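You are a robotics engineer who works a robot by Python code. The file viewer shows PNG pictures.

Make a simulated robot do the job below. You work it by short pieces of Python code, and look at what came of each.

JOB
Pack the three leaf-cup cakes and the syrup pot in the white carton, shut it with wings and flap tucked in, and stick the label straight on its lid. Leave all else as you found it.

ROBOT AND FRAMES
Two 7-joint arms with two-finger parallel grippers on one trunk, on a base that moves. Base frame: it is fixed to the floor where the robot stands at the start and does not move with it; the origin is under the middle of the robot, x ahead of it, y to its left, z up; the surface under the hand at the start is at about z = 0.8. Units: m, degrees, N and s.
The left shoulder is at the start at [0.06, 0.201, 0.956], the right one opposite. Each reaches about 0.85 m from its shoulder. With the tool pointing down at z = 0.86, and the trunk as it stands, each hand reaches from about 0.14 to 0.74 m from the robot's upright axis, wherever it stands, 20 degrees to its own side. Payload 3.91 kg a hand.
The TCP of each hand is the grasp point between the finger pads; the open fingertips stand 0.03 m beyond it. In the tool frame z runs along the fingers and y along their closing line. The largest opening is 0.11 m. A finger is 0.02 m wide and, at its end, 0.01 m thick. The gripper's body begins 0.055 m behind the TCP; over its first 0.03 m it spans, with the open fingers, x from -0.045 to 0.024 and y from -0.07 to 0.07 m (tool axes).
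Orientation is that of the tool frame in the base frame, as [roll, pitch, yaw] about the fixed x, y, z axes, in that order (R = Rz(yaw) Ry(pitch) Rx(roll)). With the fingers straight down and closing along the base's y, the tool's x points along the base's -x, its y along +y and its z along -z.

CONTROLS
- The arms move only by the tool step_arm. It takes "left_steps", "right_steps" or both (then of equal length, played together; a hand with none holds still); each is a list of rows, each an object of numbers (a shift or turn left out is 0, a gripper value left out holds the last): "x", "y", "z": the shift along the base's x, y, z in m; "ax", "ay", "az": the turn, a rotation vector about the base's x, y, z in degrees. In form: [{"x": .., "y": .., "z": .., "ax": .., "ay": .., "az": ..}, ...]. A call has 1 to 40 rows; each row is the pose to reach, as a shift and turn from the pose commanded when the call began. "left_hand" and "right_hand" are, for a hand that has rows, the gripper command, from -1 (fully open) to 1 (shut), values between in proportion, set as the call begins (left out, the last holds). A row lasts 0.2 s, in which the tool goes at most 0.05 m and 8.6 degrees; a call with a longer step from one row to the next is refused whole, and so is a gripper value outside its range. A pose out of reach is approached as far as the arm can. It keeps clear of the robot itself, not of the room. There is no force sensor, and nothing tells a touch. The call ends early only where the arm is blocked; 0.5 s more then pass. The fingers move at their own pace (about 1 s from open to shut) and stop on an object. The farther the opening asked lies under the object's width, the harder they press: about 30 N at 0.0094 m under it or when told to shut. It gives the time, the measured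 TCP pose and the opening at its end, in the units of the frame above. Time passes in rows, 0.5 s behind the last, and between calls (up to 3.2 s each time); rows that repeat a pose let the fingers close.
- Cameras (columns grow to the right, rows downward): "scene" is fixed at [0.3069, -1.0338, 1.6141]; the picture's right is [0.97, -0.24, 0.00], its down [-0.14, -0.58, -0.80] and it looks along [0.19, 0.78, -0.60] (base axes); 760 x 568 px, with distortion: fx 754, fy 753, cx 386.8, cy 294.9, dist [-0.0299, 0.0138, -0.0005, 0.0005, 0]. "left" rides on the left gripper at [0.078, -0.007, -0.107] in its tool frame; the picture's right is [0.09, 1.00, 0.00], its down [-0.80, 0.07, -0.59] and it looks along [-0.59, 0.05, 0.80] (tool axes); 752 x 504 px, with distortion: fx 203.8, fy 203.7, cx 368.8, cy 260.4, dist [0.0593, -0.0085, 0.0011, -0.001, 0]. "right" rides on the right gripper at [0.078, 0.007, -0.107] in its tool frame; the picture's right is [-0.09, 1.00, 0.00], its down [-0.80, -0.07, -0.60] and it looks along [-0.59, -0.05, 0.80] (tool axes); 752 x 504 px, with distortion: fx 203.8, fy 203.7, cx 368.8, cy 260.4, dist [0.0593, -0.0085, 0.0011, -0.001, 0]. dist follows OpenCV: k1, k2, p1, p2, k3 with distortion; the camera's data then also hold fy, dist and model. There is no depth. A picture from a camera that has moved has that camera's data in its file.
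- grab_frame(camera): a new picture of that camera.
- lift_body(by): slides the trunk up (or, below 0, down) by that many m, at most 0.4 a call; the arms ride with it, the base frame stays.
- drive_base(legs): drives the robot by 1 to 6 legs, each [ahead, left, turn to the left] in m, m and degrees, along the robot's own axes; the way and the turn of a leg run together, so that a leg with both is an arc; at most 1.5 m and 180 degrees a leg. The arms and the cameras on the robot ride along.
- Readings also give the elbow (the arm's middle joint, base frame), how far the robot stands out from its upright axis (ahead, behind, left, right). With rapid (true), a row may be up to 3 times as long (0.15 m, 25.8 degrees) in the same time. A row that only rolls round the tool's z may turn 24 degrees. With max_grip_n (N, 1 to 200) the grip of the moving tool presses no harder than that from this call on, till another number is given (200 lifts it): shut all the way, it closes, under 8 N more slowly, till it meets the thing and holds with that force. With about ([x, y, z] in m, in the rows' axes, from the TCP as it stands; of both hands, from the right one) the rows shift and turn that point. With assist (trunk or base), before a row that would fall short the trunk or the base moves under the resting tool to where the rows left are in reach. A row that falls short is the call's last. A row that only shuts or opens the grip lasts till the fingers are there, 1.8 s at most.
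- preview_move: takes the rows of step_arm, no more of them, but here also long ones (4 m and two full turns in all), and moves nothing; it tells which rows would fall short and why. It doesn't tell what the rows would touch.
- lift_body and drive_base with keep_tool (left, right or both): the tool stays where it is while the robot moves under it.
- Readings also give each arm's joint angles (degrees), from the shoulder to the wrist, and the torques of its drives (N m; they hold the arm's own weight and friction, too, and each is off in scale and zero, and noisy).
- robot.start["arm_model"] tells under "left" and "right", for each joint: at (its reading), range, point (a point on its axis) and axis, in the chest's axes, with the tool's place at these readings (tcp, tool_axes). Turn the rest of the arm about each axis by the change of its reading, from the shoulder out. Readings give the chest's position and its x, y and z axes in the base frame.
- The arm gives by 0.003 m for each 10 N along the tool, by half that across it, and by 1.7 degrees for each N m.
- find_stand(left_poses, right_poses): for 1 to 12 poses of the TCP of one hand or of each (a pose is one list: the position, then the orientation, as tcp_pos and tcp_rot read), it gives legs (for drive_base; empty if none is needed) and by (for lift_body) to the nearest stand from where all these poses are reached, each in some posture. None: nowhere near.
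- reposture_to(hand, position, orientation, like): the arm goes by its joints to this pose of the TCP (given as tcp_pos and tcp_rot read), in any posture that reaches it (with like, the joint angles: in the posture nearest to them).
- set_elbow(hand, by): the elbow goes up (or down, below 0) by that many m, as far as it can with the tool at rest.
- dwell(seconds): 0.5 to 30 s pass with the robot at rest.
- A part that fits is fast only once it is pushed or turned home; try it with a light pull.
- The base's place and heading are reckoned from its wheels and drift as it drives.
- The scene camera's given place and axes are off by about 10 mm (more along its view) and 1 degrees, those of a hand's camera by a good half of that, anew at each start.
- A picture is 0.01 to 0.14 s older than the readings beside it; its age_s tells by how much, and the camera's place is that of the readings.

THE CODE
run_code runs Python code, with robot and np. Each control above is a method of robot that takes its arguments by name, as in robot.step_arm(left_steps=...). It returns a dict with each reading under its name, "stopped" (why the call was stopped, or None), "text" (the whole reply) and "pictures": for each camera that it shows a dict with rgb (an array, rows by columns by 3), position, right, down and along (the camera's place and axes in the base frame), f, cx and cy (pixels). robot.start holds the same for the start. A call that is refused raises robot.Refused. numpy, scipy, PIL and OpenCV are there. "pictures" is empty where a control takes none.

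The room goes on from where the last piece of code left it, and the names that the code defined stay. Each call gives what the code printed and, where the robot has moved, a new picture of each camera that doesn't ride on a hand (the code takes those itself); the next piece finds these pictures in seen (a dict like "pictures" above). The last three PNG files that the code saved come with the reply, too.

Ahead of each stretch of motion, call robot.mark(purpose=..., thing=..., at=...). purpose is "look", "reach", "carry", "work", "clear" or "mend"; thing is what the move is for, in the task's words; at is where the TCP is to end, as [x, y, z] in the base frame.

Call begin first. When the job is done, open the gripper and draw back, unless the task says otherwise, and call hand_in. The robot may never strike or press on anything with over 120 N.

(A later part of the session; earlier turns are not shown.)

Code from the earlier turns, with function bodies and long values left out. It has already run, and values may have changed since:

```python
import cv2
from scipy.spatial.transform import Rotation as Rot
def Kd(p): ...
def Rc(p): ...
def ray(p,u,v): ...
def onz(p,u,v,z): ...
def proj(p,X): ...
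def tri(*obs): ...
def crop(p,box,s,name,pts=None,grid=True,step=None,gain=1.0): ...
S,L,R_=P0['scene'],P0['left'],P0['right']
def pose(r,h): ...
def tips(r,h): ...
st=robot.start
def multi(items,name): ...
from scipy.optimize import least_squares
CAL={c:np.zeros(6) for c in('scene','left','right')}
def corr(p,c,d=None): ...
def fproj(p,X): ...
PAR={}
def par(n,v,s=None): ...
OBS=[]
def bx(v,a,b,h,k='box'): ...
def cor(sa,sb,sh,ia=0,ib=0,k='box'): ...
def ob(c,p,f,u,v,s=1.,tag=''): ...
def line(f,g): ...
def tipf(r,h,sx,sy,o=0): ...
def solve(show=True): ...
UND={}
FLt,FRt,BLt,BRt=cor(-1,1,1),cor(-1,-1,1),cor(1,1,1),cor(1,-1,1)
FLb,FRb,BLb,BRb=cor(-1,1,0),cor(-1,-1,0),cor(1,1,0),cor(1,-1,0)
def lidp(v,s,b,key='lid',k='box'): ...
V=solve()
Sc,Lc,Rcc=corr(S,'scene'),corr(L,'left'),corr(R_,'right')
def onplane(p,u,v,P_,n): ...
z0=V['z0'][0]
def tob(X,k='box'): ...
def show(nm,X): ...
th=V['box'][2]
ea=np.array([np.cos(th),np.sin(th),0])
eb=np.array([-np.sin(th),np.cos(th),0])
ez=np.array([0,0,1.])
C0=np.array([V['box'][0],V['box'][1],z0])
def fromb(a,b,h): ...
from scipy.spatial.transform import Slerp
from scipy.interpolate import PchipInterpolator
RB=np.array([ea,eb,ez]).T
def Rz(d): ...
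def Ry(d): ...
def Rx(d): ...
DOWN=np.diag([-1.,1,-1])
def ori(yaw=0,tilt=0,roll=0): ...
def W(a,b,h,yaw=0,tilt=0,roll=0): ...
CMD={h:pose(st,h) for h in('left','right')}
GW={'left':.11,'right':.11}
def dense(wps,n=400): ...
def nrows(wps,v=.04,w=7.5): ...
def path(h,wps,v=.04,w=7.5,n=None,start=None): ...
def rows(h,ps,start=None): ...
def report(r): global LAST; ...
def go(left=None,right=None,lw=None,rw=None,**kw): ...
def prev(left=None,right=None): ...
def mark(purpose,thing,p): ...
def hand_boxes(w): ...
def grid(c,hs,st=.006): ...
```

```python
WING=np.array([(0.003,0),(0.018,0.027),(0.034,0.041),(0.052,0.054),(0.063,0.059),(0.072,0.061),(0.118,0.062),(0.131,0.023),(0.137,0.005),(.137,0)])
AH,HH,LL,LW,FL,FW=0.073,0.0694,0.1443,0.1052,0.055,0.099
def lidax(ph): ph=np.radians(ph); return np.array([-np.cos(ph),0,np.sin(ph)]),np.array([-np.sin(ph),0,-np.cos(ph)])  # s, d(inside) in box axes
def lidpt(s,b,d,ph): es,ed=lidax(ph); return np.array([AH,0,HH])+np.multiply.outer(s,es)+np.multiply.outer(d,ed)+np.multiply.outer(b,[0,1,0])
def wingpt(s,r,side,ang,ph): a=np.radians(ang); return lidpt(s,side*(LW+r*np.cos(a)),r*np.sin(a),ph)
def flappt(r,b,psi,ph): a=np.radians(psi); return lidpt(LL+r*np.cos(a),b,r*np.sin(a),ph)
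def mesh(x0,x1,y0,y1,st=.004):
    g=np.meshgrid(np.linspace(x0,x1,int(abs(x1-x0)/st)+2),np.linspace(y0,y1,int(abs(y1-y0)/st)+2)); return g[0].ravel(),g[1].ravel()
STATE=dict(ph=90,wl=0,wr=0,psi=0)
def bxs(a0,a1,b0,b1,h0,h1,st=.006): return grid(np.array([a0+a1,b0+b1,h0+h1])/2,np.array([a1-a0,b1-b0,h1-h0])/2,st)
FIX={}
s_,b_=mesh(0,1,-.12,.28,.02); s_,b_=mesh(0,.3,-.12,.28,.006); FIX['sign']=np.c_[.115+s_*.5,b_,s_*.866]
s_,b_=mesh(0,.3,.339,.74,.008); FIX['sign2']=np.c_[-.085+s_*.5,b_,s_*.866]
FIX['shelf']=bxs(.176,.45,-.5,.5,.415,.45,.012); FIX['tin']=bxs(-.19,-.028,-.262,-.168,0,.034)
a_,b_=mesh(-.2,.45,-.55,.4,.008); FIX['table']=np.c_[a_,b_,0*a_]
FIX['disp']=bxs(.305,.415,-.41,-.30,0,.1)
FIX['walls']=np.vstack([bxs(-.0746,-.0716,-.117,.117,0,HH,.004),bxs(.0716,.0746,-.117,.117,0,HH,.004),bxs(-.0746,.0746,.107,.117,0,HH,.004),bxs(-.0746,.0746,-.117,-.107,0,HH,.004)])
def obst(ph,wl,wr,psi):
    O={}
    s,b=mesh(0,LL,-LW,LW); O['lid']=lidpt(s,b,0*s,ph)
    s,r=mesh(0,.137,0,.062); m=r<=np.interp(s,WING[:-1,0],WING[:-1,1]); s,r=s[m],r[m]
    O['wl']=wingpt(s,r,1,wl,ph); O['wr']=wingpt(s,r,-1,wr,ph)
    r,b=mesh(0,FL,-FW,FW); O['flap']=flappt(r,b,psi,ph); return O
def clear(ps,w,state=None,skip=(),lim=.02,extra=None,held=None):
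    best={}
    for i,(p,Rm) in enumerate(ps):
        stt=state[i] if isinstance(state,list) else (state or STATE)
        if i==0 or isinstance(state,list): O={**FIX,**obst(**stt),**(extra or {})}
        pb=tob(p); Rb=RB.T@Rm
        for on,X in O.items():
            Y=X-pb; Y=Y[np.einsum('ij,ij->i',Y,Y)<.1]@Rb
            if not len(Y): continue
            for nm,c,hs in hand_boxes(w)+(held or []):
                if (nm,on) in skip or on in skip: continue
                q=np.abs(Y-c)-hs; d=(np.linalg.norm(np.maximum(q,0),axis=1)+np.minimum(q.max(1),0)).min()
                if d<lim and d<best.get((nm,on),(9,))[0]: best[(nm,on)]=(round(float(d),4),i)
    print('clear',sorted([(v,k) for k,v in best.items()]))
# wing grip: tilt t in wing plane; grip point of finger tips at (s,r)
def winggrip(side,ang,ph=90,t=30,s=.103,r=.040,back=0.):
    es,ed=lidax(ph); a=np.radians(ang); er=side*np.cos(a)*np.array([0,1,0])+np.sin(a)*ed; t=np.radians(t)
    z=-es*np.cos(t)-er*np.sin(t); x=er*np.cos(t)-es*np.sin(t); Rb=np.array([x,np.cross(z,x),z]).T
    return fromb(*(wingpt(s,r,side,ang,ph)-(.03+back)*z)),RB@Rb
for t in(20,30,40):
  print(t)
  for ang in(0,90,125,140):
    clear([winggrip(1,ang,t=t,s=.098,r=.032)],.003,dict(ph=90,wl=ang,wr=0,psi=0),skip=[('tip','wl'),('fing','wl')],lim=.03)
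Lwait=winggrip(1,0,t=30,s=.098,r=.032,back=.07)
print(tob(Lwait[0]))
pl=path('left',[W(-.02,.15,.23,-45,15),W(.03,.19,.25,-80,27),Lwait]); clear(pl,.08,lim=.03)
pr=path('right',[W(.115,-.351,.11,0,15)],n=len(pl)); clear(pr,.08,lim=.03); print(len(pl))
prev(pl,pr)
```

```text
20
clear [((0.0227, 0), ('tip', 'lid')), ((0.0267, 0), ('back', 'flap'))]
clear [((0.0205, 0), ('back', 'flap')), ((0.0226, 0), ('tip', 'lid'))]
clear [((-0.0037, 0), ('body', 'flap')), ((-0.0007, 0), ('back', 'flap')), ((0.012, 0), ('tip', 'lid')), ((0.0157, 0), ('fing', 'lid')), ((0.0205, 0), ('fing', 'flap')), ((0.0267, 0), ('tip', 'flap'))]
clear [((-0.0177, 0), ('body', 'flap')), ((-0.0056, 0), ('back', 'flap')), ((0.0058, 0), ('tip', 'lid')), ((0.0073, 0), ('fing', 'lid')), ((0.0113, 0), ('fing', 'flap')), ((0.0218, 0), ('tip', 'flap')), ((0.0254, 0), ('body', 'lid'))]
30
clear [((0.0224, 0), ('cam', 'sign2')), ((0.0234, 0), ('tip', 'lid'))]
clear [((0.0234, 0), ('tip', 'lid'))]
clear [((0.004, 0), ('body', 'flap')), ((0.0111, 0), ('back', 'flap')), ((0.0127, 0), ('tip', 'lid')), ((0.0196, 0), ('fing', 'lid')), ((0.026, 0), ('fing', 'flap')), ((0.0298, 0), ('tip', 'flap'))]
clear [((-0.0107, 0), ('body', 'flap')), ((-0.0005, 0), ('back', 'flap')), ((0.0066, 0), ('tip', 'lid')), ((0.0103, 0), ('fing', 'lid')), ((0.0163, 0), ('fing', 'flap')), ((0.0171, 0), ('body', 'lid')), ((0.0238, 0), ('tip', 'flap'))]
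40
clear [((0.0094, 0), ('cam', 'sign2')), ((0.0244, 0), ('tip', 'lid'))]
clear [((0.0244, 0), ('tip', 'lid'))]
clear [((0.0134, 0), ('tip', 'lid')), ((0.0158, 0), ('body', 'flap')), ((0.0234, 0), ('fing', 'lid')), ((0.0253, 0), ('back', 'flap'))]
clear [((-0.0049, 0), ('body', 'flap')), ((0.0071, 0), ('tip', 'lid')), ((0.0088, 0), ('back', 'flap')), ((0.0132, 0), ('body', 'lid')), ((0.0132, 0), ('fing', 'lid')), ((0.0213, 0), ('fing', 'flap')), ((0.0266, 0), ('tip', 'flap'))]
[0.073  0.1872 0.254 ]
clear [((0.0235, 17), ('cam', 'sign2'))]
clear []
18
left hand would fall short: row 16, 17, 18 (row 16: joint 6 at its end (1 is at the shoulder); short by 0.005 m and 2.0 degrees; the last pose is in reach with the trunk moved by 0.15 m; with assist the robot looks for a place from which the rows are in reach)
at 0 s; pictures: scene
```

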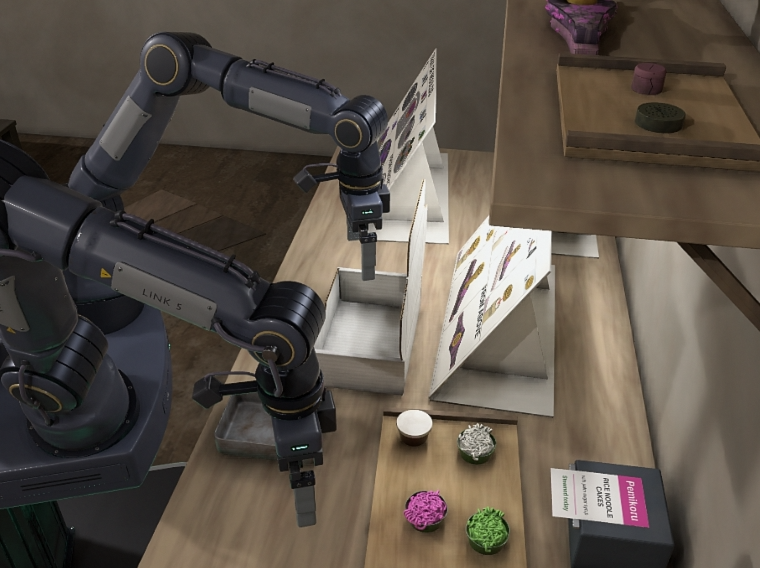

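```python
AM=st['arm_model']; CH=np.array(st['chest position']); CA=np.array(st['chest axes']).T
def fk(h,q,dz=0):
    m=AM[h]; Rm=np.eye(3); t=np.zeros(3); pts=[];axs=[]
    for i in range(7):
        a=np.array(m['axis'][i]);a=a/np.linalg.norm(a); p=np.array(m['point'][i])
        pts.append(Rm@p+t); axs.append(Rm@a)
        Ri=Rot.from_rotvec(a*np.radians(q[i]-m['at'][i])).as_matrix()
        t=Rm@(p-Ri@p)+t; Rm=Rm@Ri
    o=CH+[0,0,dz]
    return o+CA@(Rm@m['tcp']+t),CA@Rm@np.array(m['tool_axes']).T,o+np.array(pts)@CA.T,np.array(axs)@CA.T
def ik(h,T,q,dz=0,it=40):
    q=np.array(q,float); rg=np.array(AM[h]['range']); mid=rg.mean(1); half=(rg[:,1]-rg[:,0])/2
    for k in range(it):
        p,Rm,pts,axs=fk(h,q,dz); e=np.r_[T[0]-p,.3*Rot.from_matrix(T[1]@Rm.T).as_rotvec()]
        J=np.vstack([np.cross(axs,p-pts).T,.3*axs.T]); Ji=J.T@np.linalg.inv(J@J.T+1e-4*np.eye(6))
        u=(q-mid)/half; g=-.1*u**7
        dq=Ji@e+(np.eye(7)-Ji@J)@g*(k<it-5); q=np.clip(q+np.degrees(np.clip(dq,-.3,.3)),rg[:,0],rg[:,1])
    return q,np.linalg.norm(e),pts
def chain(h,Ts,dz,q=None):
    q=q or AM[h]['at']; rg=np.array(AM[h]['range'])
    for nm,T in Ts:
        q,e,pts=ik(h,T,q,dz); mg=np.minimum(q-rg[:,0],rg[:,1]-q)
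        print('  ',h,nm,'e%.3f'%e,np.round(q).astype(int),'margin',int(mg.min()),'j',mg.argmin()+1,'elbow',tob(pts[3]).round(2))
for dz in(0,.08,.15):
    print(dz)
    chain('left',[('mid',W(-.02,.15,.23,-45,15)),('wait',Lwait)]+[(f'w{a}',winggrip(1,a,t=30,s=.098,r=.032)) for a in(0,60,125)],dz)
    chain('right',[('pink',W(.13,-.35,.04,0,15)),('green',W(.21,-.37,.04,0,15)),('place',W(.03,.038,.04,0,15)),('pot',W(.1,-.21,.04,70,20))]+[(f'w{a}',winggrip(-1,a,t=30,s=.098,r=.032)) for a in(0,60,125)]+[('flap0',W(.073,0,.28,90,0)),('flap90',(fromb(0.0,0,.214),RB@Ry(-90)@Rz(90)@DOWN)),('label',W(.27,-.354,.1,0,90,90)),('lab2',W(-.06,0,.11,0,70,90))],dz)
```

```text
0
   left mid e0.000 [ -1  39  35  64 -29  82 -34] margin 33 j 6 elbow [-0.36  0.25  0.4 ]
   left wait e0.052 [ -30   87   38    2  -43  115 -113] margin 0 j 4 elbow [-0.23  0.18  0.29]
   left w0 e0.079 [-16  78  43   2 -34 115 -97] margin 0 j 4 elbow [-0.21  0.15  0.25]
   left w60 e0.000 [  4  42  40  72 -35  58 -16] margin 56 j 6 elbow [-0.36  0.27  0.39]
   left w125 e0.000 [-35  43   1  71 -44  63  64] margin 52 j 6 elbow [-0.34  0.12  0.43]
   right pink e0.000 [ 18  29 -10  88 -17  40   5] margin 64 j 4 elbow [-0.18 -0.37  0.41]
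   right green e0.000 [ 22  41  -7  65 -14  51  -1] margin 62 j 4 elbow [-0.13 -0.36  0.37]
   right place e0.000 [-31  49 -13  83 -25  48  59] margin 66 j 6 elbow [-0.19 -0.16  0.41]
   right pot e0.000 [ 46  39  46  89 -38  52 -40] margin 62 j 4 elbow [-0.16 -0.45  0.35]
   right w0 e0.000 [ 45  33  60  79 -23  72 -58] margin 43 j 6 elbow [-0.18 -0.44  0.38]
   right w60 e0.000 [ 22  12  36 104 -37  45  20] margin 48 j 4 elbow [-0.27 -0.39  0.46]
   right w125 e0.000 [-22  30   4  86 -52  77  98] margin 38 j 6 elbow [-0.22 -0.27  0.45]
   right flap0 e0.000 [-12  52  37  30 -48 112 -44] margin 3 j 6 elbow [-0.13 -0.21  0.37]
   right flap90 e0.000 [ -14   41   29  117 -131   97   40] margin 17 j 6 elbow [-0.17 -0.24  0.41]
   right label e0.051 [  64  116  127   92 -164   38  113] margin 0 j 5 elbow [-0.18 -0.43 -0.08]
   right lab2 e0.150 [  12   95   81  125 -164  115  172] margin 0 j 5 elbow [-0.05 -0.22  0.11]
0.08
   left mid e0.000 [  4  42  36  74 -33  70 -32] margin 45 j 6 elbow [-0.36  0.27  0.47]
   left wait e0.104 [ -14   79   51    2  -44  115 -103] margin 0 j 4 elbow [-0.21  0.16  0.32]
   left w0 e0.000 [ -2  74  50  22 -36  99 -90] margin 16 j 6 elbow [-0.24  0.23  0.33]
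   left w60 e0.000 [  4  45  32  80 -34  45 -18] margin 69 j 6 elbow [-0.34  0.27  0.46]
   left w125 e0.000 [-43  48 -17  79 -35  47  64] margin 67 j 6 elbow [-0.33  0.08  0.51]
   right pink e0.000 [ 21  38 -11  90 -17  29   5] margin 62 j 4 elbow [-0.14 -0.36  0.46]
   right green e0.000 [ 25  48  -7  67 -15  41  -1] margin 64 j 4 elbow [-0.1  -0.37  0.41]
   right place e0.000 [-32  58 -20  85 -21  36  58] margin 59 j 2 elbow [-0.18 -0.12  0.45]
   right pot e0.000 [ 48  48  44  91 -48  45 -37] margin 60 j 4 elbow [-0.13 -0.46  0.38]
   right w0 e0.000 [ 50  41  62  87 -31  63 -56] margin 52 j 6 elbow [-0.16 -0.46  0.42]
   right w60 e0.000 [ 11  17  19 112 -45  31  26] margin 40 j 4 elbow [-0.24 -0.37  0.53]
   right w125 e0.000 [-31  35 -12  94 -48  61 102] margin 53 j 6 elbow [-0.22 -0.22  0.53]
   right flap0 e0.000 [ -1  52  46  50 -51 100 -36] margin 15 j 6 elbow [-0.11 -0.25  0.43]
   right flap90 e0.000 [ -32   50    2  118 -127   92   61] margin 23 j 6 elbow [-0.2  -0.15  0.49]
   right label e0.091 [  64  118  131   89 -164   28  102] margin 0 j 2 elbow [-0.19 -0.42 -0.01]
   right lab2 e0.169 [  19  102   68  125 -164  115  172] margin 0 j 5 elbow [-0.06 -0.24  0.13]
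0.15
   left mid e0.000 [  7  46  35  81 -38  61 -30] margin 54 j 6 elbow [-0.34  0.28  0.51]
   left wait e0.000 [ -2  77  54  13 -42 104 -96] margin 11 j 4 elbow [-0.23  0.23  0.38]
   left w0 e0.000 [  4  77  51  31 -38  90 -90] margin 24 j 6 elbow [-0.24  0.25  0.37]
   left w60 e0.000 [  4  49  26  84 -34  35 -18] margin 68 j 4 elbow [-0.32  0.27  0.51]
   left w125 e0.000 [-51  58 -34  83 -18  34  57] margin 59 j 2 elbow [-0.31  0.02  0.55]
   right pink e0.000 [ 23  47 -12  88 -17  21   4] margin 63 j 4 elbow [-0.11 -0.36  0.49]
   right green e0.000 [ 28  56  -6  65 -15  35   0] margin 62 j 2 elbow [-0.08 -0.37  0.44]
   right place e0.000 [-33  68 -26  83 -11  28  52] margin 49 j 2 elbow [-0.18 -0.08  0.48]
   right pot e0.000 [ 47  56  38  90 -52  37 -36] margin 62 j 2 elbow [-0.11 -0.45  0.41]
   right w0 e0.000 [ 50  47  58  90 -36  55 -56] margin 60 j 6 elbow [-0.14 -0.47  0.46]
   right w60 e0.000 [ -6  24  -7 116 -47  14  31] margin 36 j 4 elbow [-0.22 -0.32  0.6 ]
   right w125 e0.000 [-48  49 -42  98 -27  41  92] margin 54 j 4 elbow [-0.26 -0.13  0.58]
   right flap0 e0.000 [  2  53  40  60 -48  88 -34] margin 26 j 6 elbow [-0.1  -0.26  0.49]
   right flap90 e0.000 [ -42   63  -13  116 -123   87   76] margin 28 j 6 elbow [-0.22 -0.07  0.52]
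   right label e0.201 [  65  118  134   88 -164   21   93] margin 0 j 2 elbow [-0.19 -0.42  0.06]
   right lab2 e0.204 [  25  107   58  123 -164  115  172] margin 0 j 5 elbow [-0.07 -0.27  0.17]
at 0 s; pictures: none, as the robot has not moved
```

```python
pr=path('right',[W(.112,-.351,.105,0,15)])
pl=path('left',[W(-.02,.215,.16,-45,10)])
n=max(len(pl),len(pr)); pr=path('right',[W(.112,-.351,.105,0,15)],n=n); pl=path('left',[W(-.02,.215,.16,-45,10)],n=n)
clear(pl,.11,lim=.03); clear(pr,.08,lim=.03); prev(pl,pr)
mark('reach','pink leaf-cup cake',fromb(.13,-.351,.044))
r=go(pl,pr,rw=.08)
def snap(*cs):
    return [robot.grab_frame(camera=c)['pictures'][c] for c in (cs or('scene','left','right'))]
S1,L1,R1=snap(); r1=r
crop(L1,(0,0,752,400),2,'a.png'); crop(R1,(0,0,752,400),2,'b.png')
```

```text
clear []
clear []
every row is in reach
t 3.2 stopped None
left box [-0.022   0.2156  0.1594] err [-0.002   0.0006 -0.0006] ang 0.2 w 0.1101 [-4.3, 38.9, 13.5, 66.9, -20.6, 74.7, -47.2]
right box [ 0.1118 -0.3501  0.1071] err [-0.0002  0.0009  0.0021] ang 0.1 w 0.0799 [16.5, 19.9, -7.8, 88.7, -18.8, 49.2, 5.3]
at 3 s; pictures: scene, a.png, b.png
```

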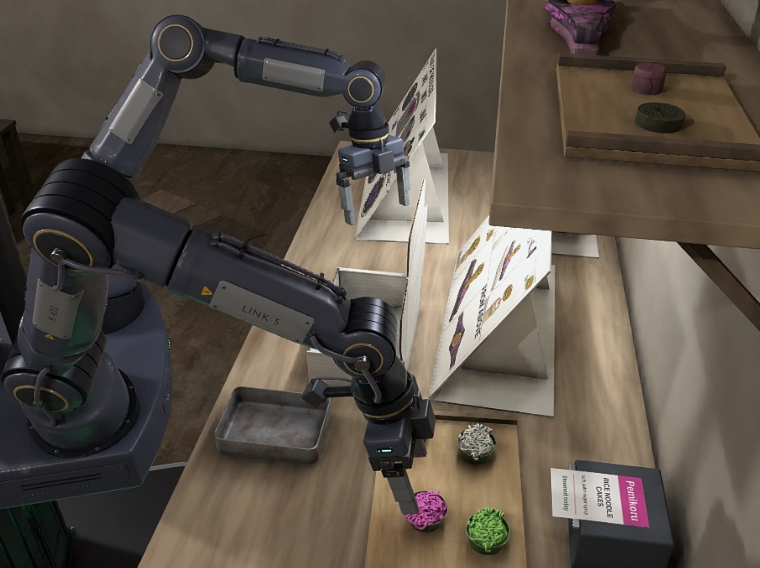

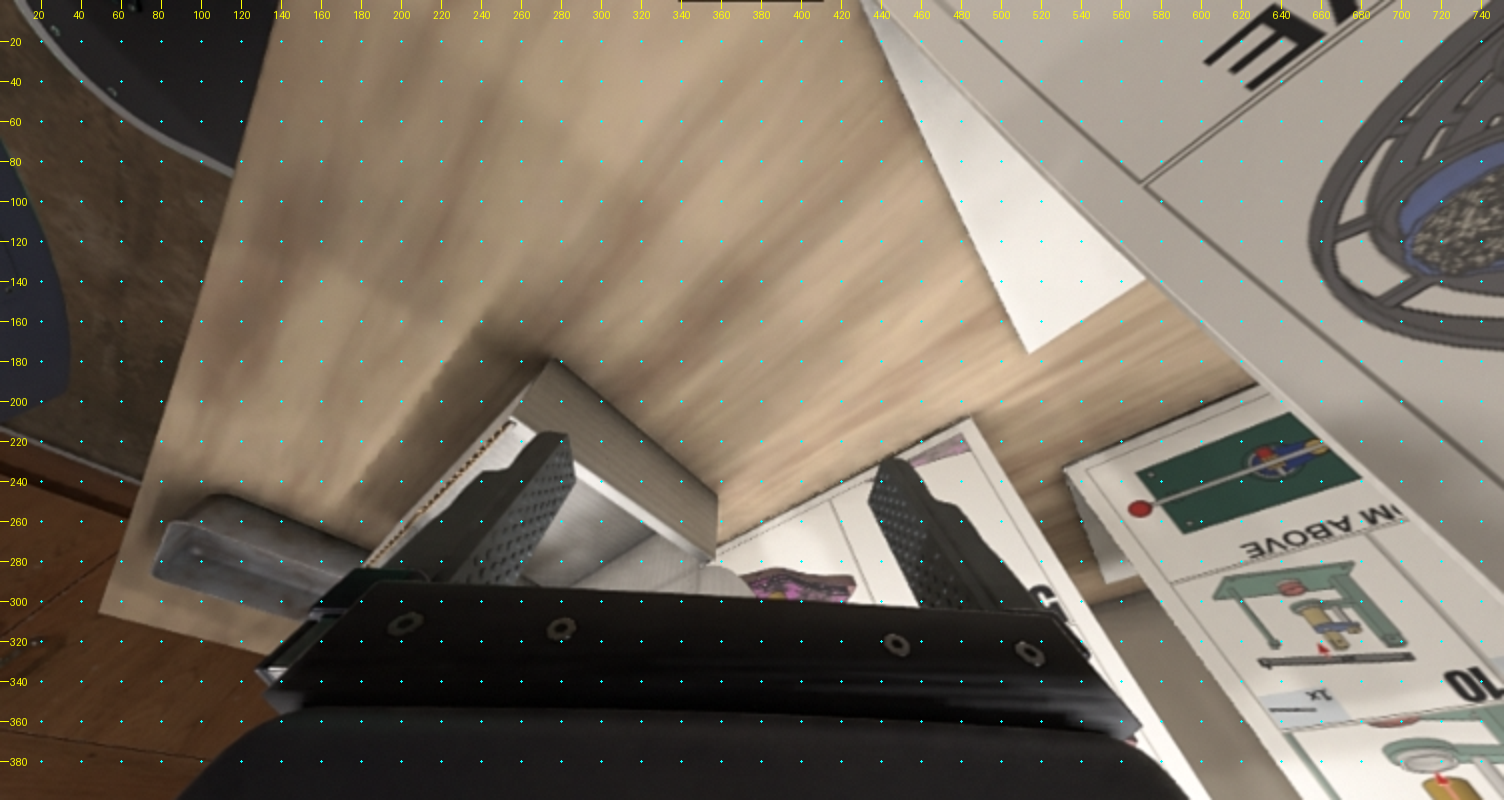

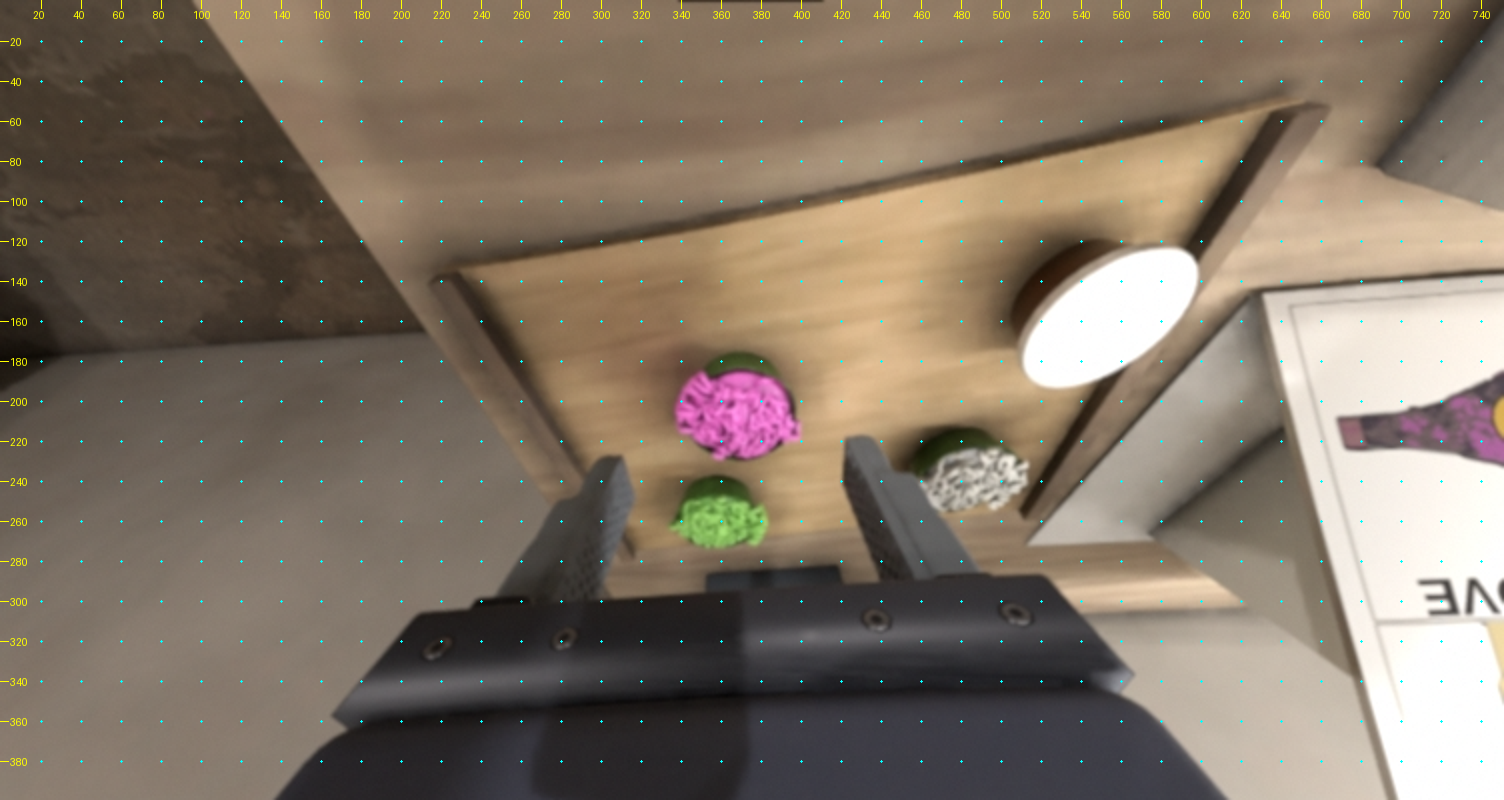

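```python
crop(R1,(320,160,540,290),6,'a.png',gain=1.2)
multi([(R1,(490,40,700,200),4),(L1,(240,165,380,300),5)],'b.png')
multi([(S1,(330,165,430,250),6),(S1,(295,340,430,525),5)],'c.png')
```

```text
at 3 s; pictures: a.png, b.png, c.png
```

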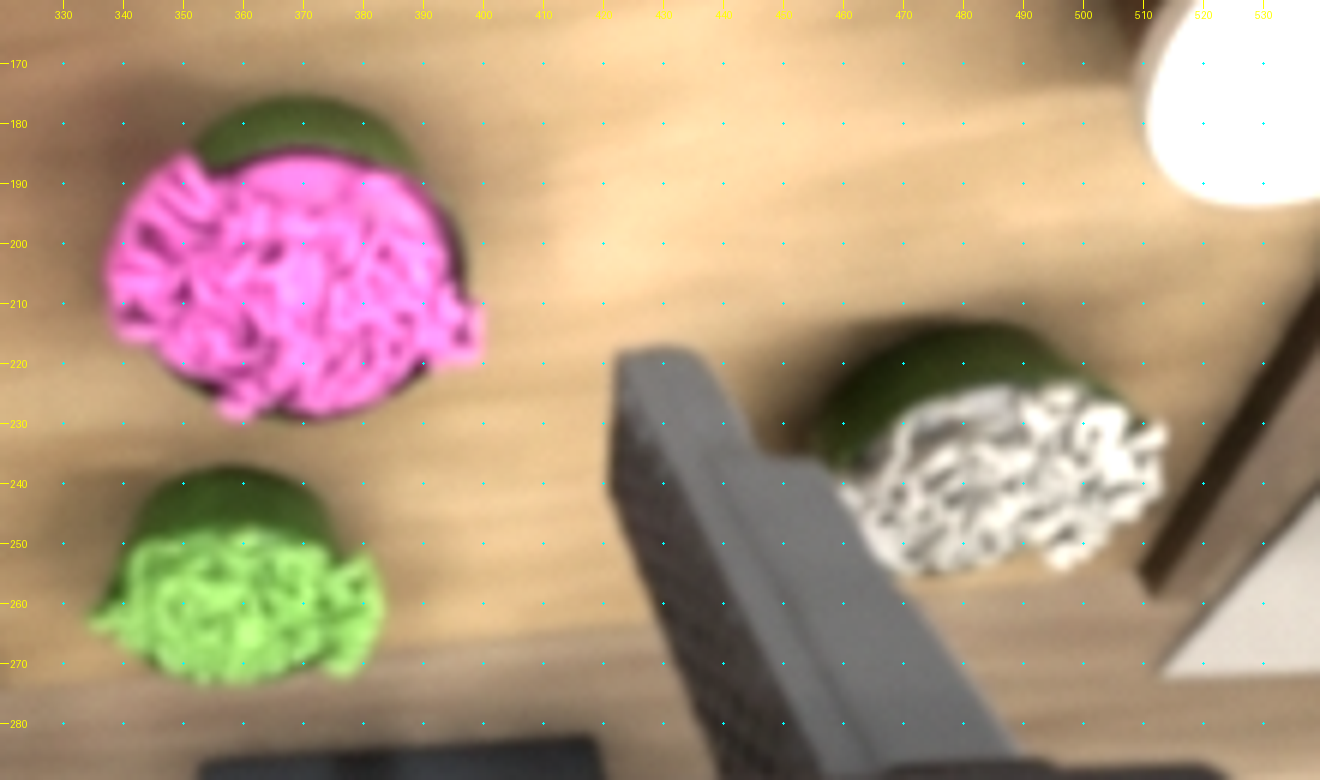

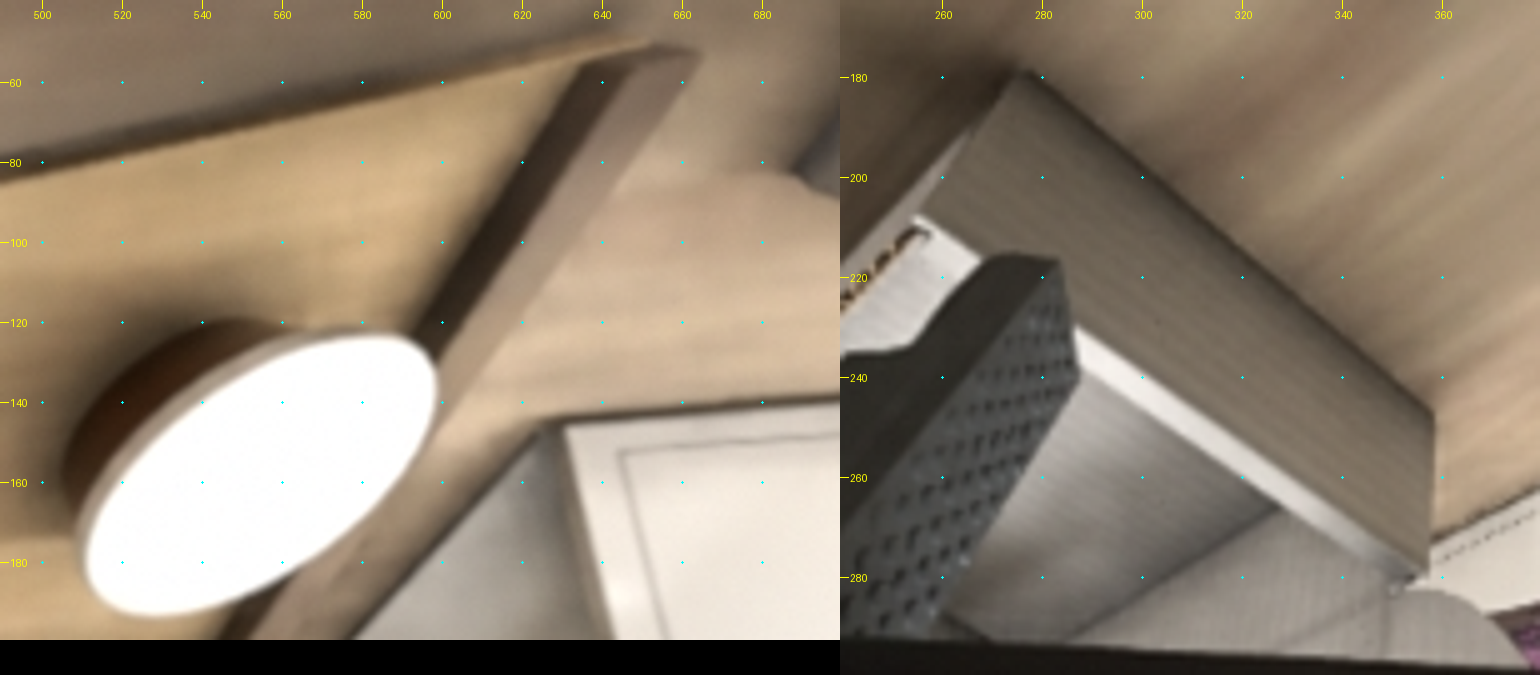

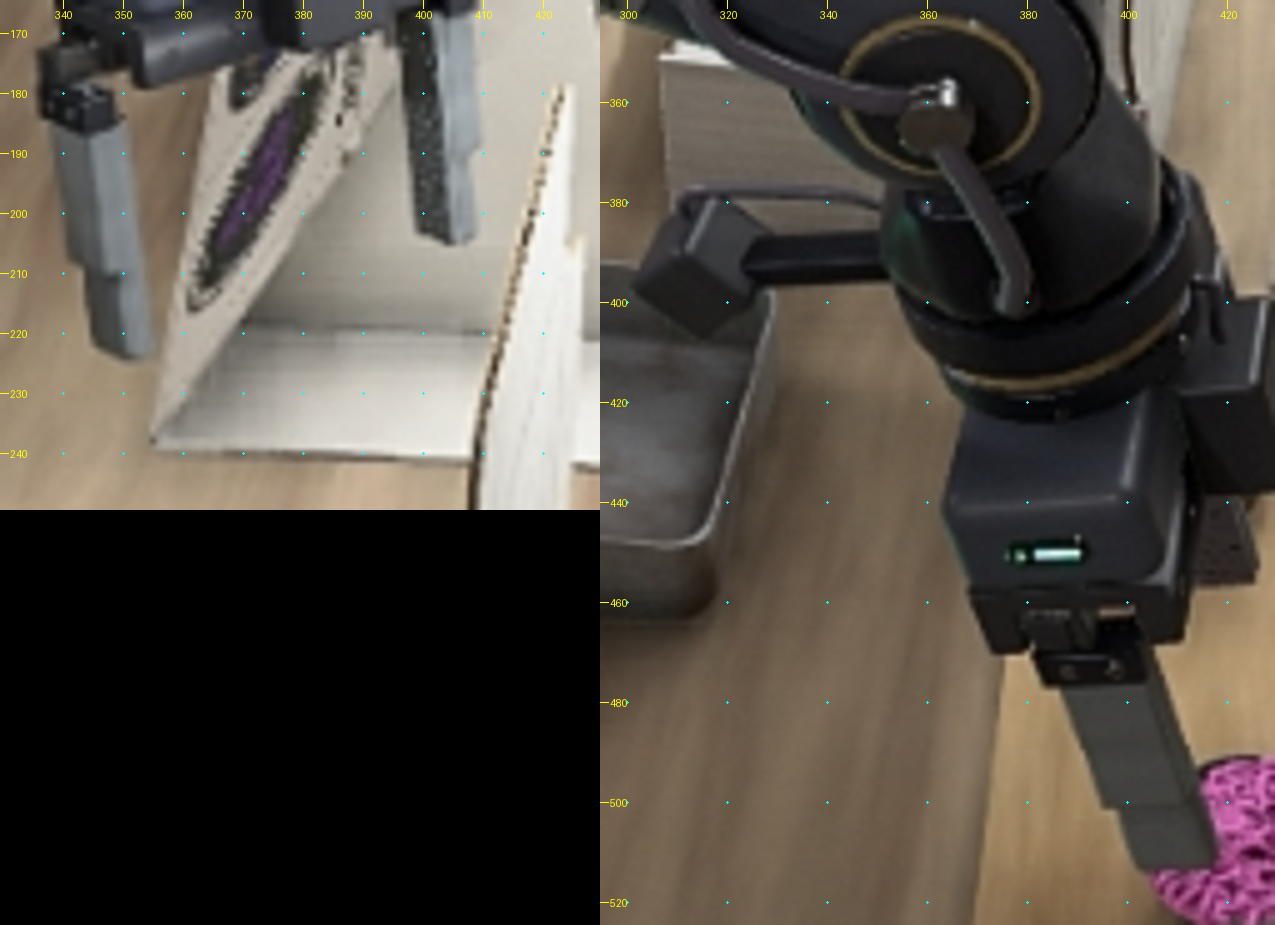

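```python
for h,p,rr in(('left',L,st),('left',L1,r1),('right',R_,st),('right',R1,r1)):
    t,Rm=pose(rr,h); print(h,Rm.T@(p['position']-t),Rm.T@p['along'],Rm.T@p['right'], (CMD[h][1].T@(p['position']-CMD[h][0])) if rr is r1 else '')
def solve(show=True,only=None):
    names=list(PAR); x0=np.concatenate([PAR[n][0] for n in names])
    xs=np.concatenate([V.get(n,PAR[n][0]) for n in names])
    def un(x):
        v={};i=0
        for n in names: k=len(PAR[n][0]); v[n]=x[i:i+k]; i+=k
        return v
    def res(x,det=False):
        v=un(x); out=[];cache={};D=[]
        for c,p,f,u,w,s,tag in OBS:
            if id(p) not in cache:
                q=corr(p,c,v[c])
                if 'nz' in p and tag!='tip': q['position']=q['position']+v[p['nz']]
                cache[id(p)]=q
            q=cache[id(p)] if tag!='tip' or c=='scene' else corr(p,c,v[c]); X=f(v)
            if isinstance(X,(tuple,list)):
                key=(id(p),u,w)
                if key not in UND:
                    K,d=Kd(p); UND[key]=cv2.undistortPointsIter(np.array([[[u,w]]],float),K,d,None,None,(3,100,1e-9))[0,0]
                if isinstance(X,list):
                    rr=Rc(q)@np.r_[UND[key],1]; t=(X[0][2]-q['position'][2])/rr[2]; Y=q['position']+t*rr
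                    e=np.array([(np.linalg.norm(Y-X[0])-X[1])*q['f']/t*.85])
                else:
                    n=np.cross((X[0]-q['position'])@Rc(q),(X[1]-q['position'])@Rc(q))
                    e=np.array([n@np.r_[UND[key],1]/np.hypot(n[0],n[1])*q['f']])
            else: e=fproj(q,X)[0]-[u,w]
            out.append(e/s); D.append((c,tag,u,w,np.round(e,1)))
        for n in names:
            if PAR[n][1] is not None: out.append((v[n]-PAR[n][0])/PAR[n][1])
        return D if det else np.concatenate(out)
    sol=least_squares(res,xs,x_scale=0.01,loss='soft_l1',f_scale=2.,max_nfev=25)
    v=un(sol.x); sd=un(np.sqrt(np.diag(np.linalg.pinv(sol.jac.T@sol.jac))))
    for c in CAL: CAL[c]=v[c].copy()
    if show:
        for d in res(sol.x,True):
            if np.abs(d[-1]).max()>2: print('res',d)
        for n in names:
            if only is None or n in only: print(n,v[n],'+-',sd[n])
    return v
def nz(p,name): p['nz']=name; par(name,np.zeros(3),.001)
for p,nm in((L,'nL0'),(R_,'nR0'),(L1,'nL1'),(R1,'nR1')): nz(p,nm)
PAR.pop('wingL'); PAR.pop('tin'); OBS[:]=[o for o in OBS if o[-1] not in('tin','pot')]
par('potr',.0257); par('cupr',.027); par('cupb',.022); par('rimz',.832); par('trayz',.811)
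for pts,c,p in(([(396.2,422),(431.8,422),(414,409.3),(414,435)],'scene',S),([(511,182),(528,193.7),(598.7,137),(585,123.3),(540,141.5),(570,176.5)],'right',R1),([(60.5,166),(75,155.3),(115,206)],'left',L)):
    for u,v in pts: ob(c,p,lambda v:[v['pot'],v['potr'][0]],u,v,1,'pot')
par('pink',[.513,-.452]);par('green',[.579,-.5]);par('white',[.612,-.359])
def rim(n): return lambda v:[np.r_[v[n],v['rimz']],v['cupr'][0]]
def bot(n): return lambda v:[np.r_[v[n],v['trayz']],v['cupb'][0]]
for n,pts,b in(('pink',[(404.8,506),(423,490.5),(447,509),(435,523.5)],(426,531.5)),('green',[(465,528),(509.2,531),(493,546.7),(475,543)],(487,554.3)),('white',[(457,441),(495.6,443),(483,455.7),(463,451.5)],(476,463.5))):
    for u,v in pts: ob('scene',S,rim(n),u,v,1,n)
    ob('scene',S,bot(n),*b,1,n+'b')
for u,v in[(369,183.3),(397.3,205),(371,229.7),(348,223.5),(389,189)]: ob('right',R1,rim('pink'),u,v,1,'pink')
ob('right',R1,bot('pink'),369,175.3,1,'pinkb');ob('right',R1,bot('green'),358,237,1,'greenb');ob('right',R1,bot('white'),476,213,1,'whiteb')
ob('right',R1,rim('green'),337.5,259,1.5,'green');ob('right',R1,rim('green'),357,246.5,1.5,'green');ob('right',R1,rim('white'),483,222.7,1.5,'white')
ob('right',R1,lambda v:v['rail'],648.5,55.5,3,'rail')
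par('trc',[.5,-.26]);f=lambda v:np.r_[v['trc'],v['trayz']]
ob('right',R1,f,635,56,3,'trc');ob('scene',S,f,382.7,415,1,'trc')
par('trd',[.69,-.32]);f=lambda v:np.r_[v['trd'],v['trayz']]
ob('right',R1,f,509,255.5,2,'trd');ob('scene',S,f,516.3,424.3,1,'trd')
par('sg',[.58,-.229]);f=lambda v:np.r_[v['sg'],v['z0']+.001]
ob('right',R1,f,625,146,3,'sg');ob('scene',S,f,428.3,398.5,1,'sg')
par('sg1',[.755,-.307]);f=lambda v:np.r_[v['sg1'],v['z0']+.001]
ob('right',R1,f,513,272.3,1.5,'sg1');ob('scene',S,f,553,415.7,1,'sg1')
par('sg2',[.743,.199]);f=lambda v:np.r_[v['sg2'],v['z0']+.001]
ob('left',L1,f,514,176,1,'sg2');ob('scene',S,f,448.3,242.5,1,'sg2')
par('sg3',[.56,.27]);f=lambda v:np.r_[v['sg3'],v['z0']+.001]
ob('left',L,f,553,228,2,'sg3');ob('scene',S1,f,354.7,238.5,1,'sg3')
ob('left',L1,FLt,254,207.5,1,'FLt');ob('left',L1,FLb,276.7,178.5,1,'FLb');ob('left',L1,BLb,358.5,247.5,1,'BLb');ob('left',L1,BLt,357.3,279,1,'BLt')
ob('scene',S1,FRt,306.3,351.7,1,'FRt')
ob('scene',S1,tipf(r1,'right',1,-1,.009),402.3,513.5,1.5,'tip');ob('scene',S1,tipf(r1,'right',-1,1),425.7,456,1.5,'tip')
ob('scene',S1,tipf(r1,'left',1,1),398.8,203.3,1.5,'tip');ob('scene',S1,tipf(r1,'left',-1,1),404.5,205.5,1.5,'tip');ob('scene',S1,tipf(r1,'left',-1,-1),354.7,223.8,1.5,'tip')
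for sx,sy,u,v in[(1,1,422.3,218.3),(-1,1,421,241.5)]: ob('right',R1,tipf(r1,'right',sx,sy),u,v,1.5,'tip')
import time;t=time.time();V=solve();print(time.time()-t)
```

```text
left [ 0.0762 -0.0053 -0.1071] [-0.5918  0.0529  0.8044] [ 0.0886  0.9961 -0.0003] 
left [ 0.0777 -0.0043 -0.1083] [-0.5939  0.0519  0.8028] [ 0.0868  0.9961 -0.    ] [ 0.0798 -0.0051 -0.1079]
right [ 0.0785  0.0065 -0.1094] [-0.5914 -0.0517  0.8046] [-0.0865  0.9963  0.0005] 
right [ 0.0788  0.0063 -0.1079] [-0.5928 -0.0522  0.8037] [-0.0871  0.9962  0.0005] [ 0.0786  0.007  -0.1098]
res ('right', 'BLin', 633, 311, array([-2.3,  0.1]))
scene [ 0.0107 -0.003  -0.0082  0.0141 -0.0021 -0.0149] +- [0.0041 0.0046 0.0044 0.0039 0.0035 0.004 ]
left [0.0016 0.0012 0.0034 0.0085 0.0081 0.0045] +- [0.001  0.0015 0.002  0.0051 0.0046 0.0031]
right [ 0.0011  0.0009  0.0029 -0.0011  0.0018  0.0059] +- [0.0008 0.0016 0.0019 0.0058 0.004  0.0035]
tipz [0.0291] +- [0.0021]
z0 [0.802] +- [0.0023]
box [ 0.517  -0.0764 -0.3756] +- [0.0007 0.0007 0.0035]
dim [0.1499 0.2341 0.0689] +- [0.0009 0.0011 0.001 ]
tw [0.01] +- [0.0007]
tf [0.0029] +- [0.0008]
pot [ 0.5363 -0.3075  0.8386] +- [0.001  0.0012 0.0022]
tin2 [ 0.4247 -0.2277  0.8337] +- [0.0018 0.0022 0.0034]
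rail [ 0.5023 -0.2571  0.8184] +- [0.0011 0.0014 0.0025]
lid [1.5762] +- [0.0088]
lidL [0.1447] +- [0.0011]
lidW [0.1055] +- [0.0014]
flapL [0.0559] +- [0.0028]
flapW [0.0905] +- [0.0045]
nL0 [-0. -0. -0.] +- [0.001 0.001 0.001]
nR0 [-0.  0.  0.] +- [0.001 0.001 0.001]
nL1 [ 0.0003 -0.0004  0.0001] +- [0.0008 0.0009 0.0009]
nR1 [-0.0003  0.0007  0.0004] +- [0.0008 0.0009 0.0009]
potr [0.0254] +- [0.0004]
cupr [0.0273] +- [0.0004]
cupb [0.0241] +- [0.002]
rimz [0.8297] +- [0.0025]
trayz [0.8107] +- [0.0033]
pink [ 0.5146 -0.4498] +- [0.0012 0.0011]
green [ 0.5806 -0.4982] +- [0.0016 0.0014]
white [ 0.6137 -0.3552] +- [0.0015 0.0016]
trc [ 0.5024 -0.2583] +- [0.0017 0.0026]
trd [ 0.6907 -0.3191] +- [0.0025 0.0025]
sg [ 0.5805 -0.2322] +- [0.0018 0.002 ]
sg1 [ 0.7552 -0.3081] +- [0.0024 0.0019]
sg2 [0.7431 0.1991] +- [0.0018 0.0016]
sg3 [0.5598 0.2536] +- [0.0021 0.0033]
7.84878134727478
at 3 s; pictures: none, as the robot has not moved
```

```python
def rebase():
    global th,ea,eb,C0,RB,z0
    z0=V['z0'][0]; th=V['box'][2]; ea=np.array([np.cos(th),np.sin(th),0]); eb=np.array([-np.sin(th),np.cos(th),0]); C0=np.array([V['box'][0],V['box'][1],z0]); RB=np.array([ea,eb,ez]).T
rebase()
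IT={n:tob(np.r_[V[n][:2],.83]) for n in('pink','green','white','pot')}; print(IT)
HG=.846-z0
g=W(IT['pink'][0]-.0043,IT['pink'][1],HG,0,15)
mark('reach','pink leaf-cup cake',g[0])
go(right=path('right',[g],v=.025))
r=go(rw=0,max_grip_n=6)
print(r['text'])
R2,=snap('right'); crop(R2,(250,150,500,330),5,'a.png')
```

```text
{'pink': array([ 0.1347, -0.3483,  0.028 ]), 'green': array([ 0.2138, -0.3691,  0.028 ]), 'white': array([ 0.1922, -0.2239,  0.028 ]), 'pot': array([ 0.1027, -0.2079,  0.028 ])}
t 4.7 stopped None
left box [-0.0216  0.2152  0.1593] err [-0.0019  0.0003 -0.0003] ang 0.2 w 0.1101 [-4.3, 38.8, 13.5, 66.9, -20.6, 74.7, -47.1]
right box [ 0.1293 -0.3472  0.0466] err [-0.0011  0.0011  0.0026] ang 0.1 w 0.0799 [18.4, 27.6, -8.4, 88.5, -18.7, 41.2, 5.6]
t 7.0 stopped None
left box [-0.0215  0.2152  0.1593] err [-0.0018  0.0003 -0.0003] ang 0.2 w 0.1101 [-4.3, 38.8, 13.5, 66.9, -20.6, 74.7, -47.1]
right box [ 0.1297 -0.3471  0.0462] err [-0.0007  0.0012  0.0022] ang 0.3 w 0.0542 [18.5, 27.8, -8.3, 88.2, -18.4, 41.6, 5.4]
time_s: 7.0
left_tcp_pos: [0.576, 0.1317, 0.9613]
left_tcp_rot: [180.0, 10.1, 113.3]
left_grip_width: 0.1101
left_joint angles: [-4.3, 38.8, 13.5, 66.9, -20.6, 74.7, -47.1]
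left_joint torques: [-4.85, -14.06, 5.37, -4.45, 0.24, -0.11, -0.15]
left_elbow: [0.2698, 0.2762, 1.2088]
right_tcp_pos: [0.5104, -0.4469, 0.8482]
right_tcp_rot: [179.7, 14.9, 158.3]
right_grip_width: 0.0542
right_joint angles: [18.5, 27.8, -8.3, 88.2, -18.4, 41.6, 5.4]
right_joint torques: [-3.9, -11.36, 1.35, -6.35, -0.24, -0.13, 0.07]
right_elbow: [0.2071, -0.3503, 1.2221]
right joints allow a turn about the tool's z of: [220.0, -200.0]
trunk travel left (down, up): [-0.4, 0.19]
robot x, y, heading: [-0.0032, 0.0021, 0.2]
stands out: [0.645, 0.287, 0.351, 0.503]
chest position: [0.0015, -0.0003, 0.9556]
chest axes: [[1.0, 0.0, -0.0023], [0.0, 1.0, 0.0006], [0.0023, -0.0006, 1.0]]
at 7 s; pictures: scene, a.png
```

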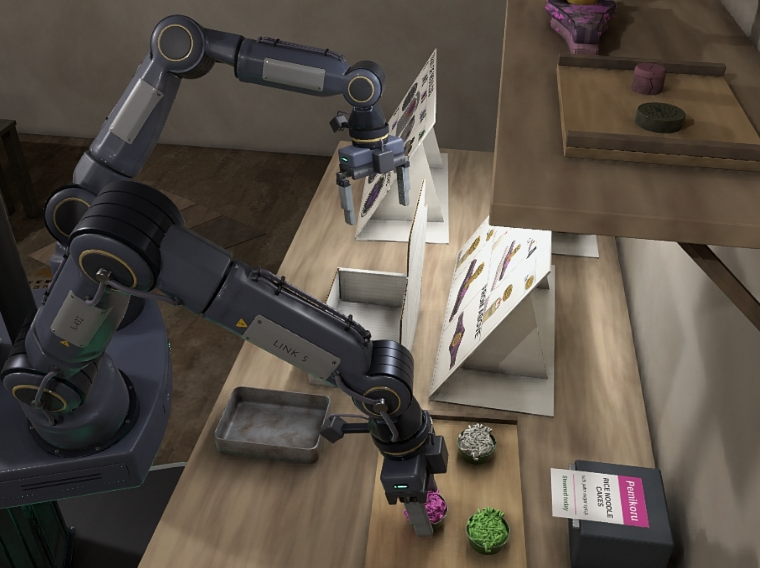

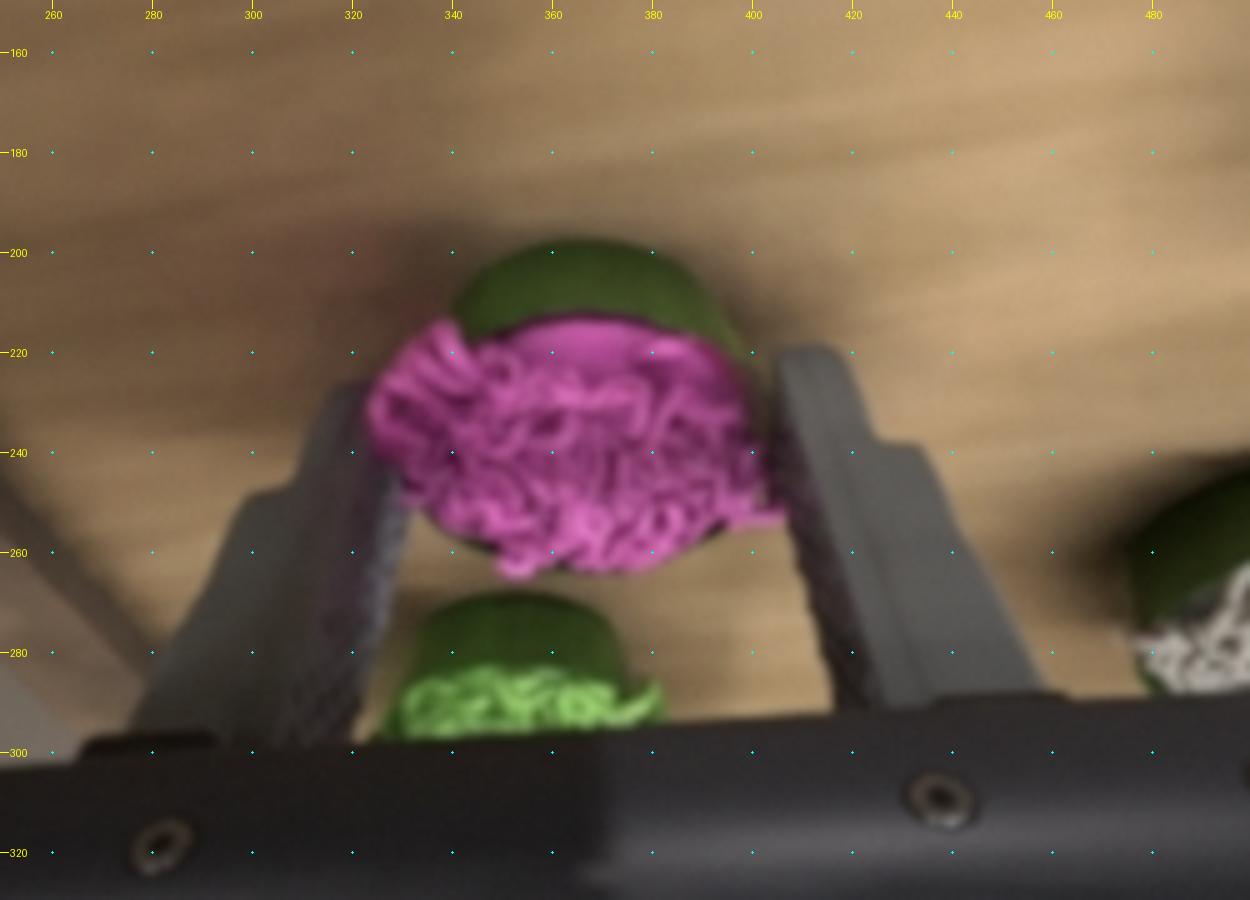

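```python
CMD['right']=(CMD['right'][0]+RB@np.array([-.0006,.0011,.0022]),CMD['right'][1])
CMD['left']=(CMD['left'][0]+RB@np.array([-.0019,.0003,-.0003]),CMD['left'][1])
HG=tob(CMD['right'][0])[2]; HP=HG-.0055; print(HG,HP)
HELD=[('item',[0,0,.017],[.028,.028,.02])]
a0,b0,_=tob(CMD['right'][0])
pl_=W(.036-.0043,.039,HP,0,15)
ps=path('right',[W(a0-.004,b0,.085,0,15),W(.02,-.26,.125,0,15),W(-.005,-.12,.13,0,15),W(.012,.015,.11,0,15),W(.028,.039,.07,0,15),W(.0317,.039,.052,0,15)],v=.035)
ps+=path('right',[pl_],v=.008,start=ps[-1])
clear(ps,.054,held=HELD); prev(right=ps); print(len(ps))
mark('carry','pink leaf-cup cake',pl_[0])
r=go(right=ps)
S3,L3,R3=snap(); r3=r
crop(R3,(100,50,650,330),3,'a.png')
```

```text
0.04624920411962152 0.040749204119621525
clear [((-0.0004, 21), ('item', 'table')), ((0.0033, 21), ('item', 'walls')), ((0.0092, 21), ('tip', 'table')), ((0.0134, 20), ('back', 'lid')), ((0.0155, 15), ('item', 'lid')), ((0.0183, 21), ('body', 'walls'))]
every row is in reach
22
t 12.0 stopped None
left box [-0.0218  0.216   0.1591] err [-0.0002  0.0008 -0.0002] ang 0.2 w 0.1101 [-4.3, 38.8, 13.5, 67.0, -20.6, 74.6, -47.1]
right box [0.0313 0.0389 0.0408] err [-0.0004 -0.0001  0.0001] ang 0.3 w 0.0542 [-22.3, 47.8, 0.6, 83.1, -38.1, 51.8, 66.6]
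at 12 s; pictures: scene, a.png
```

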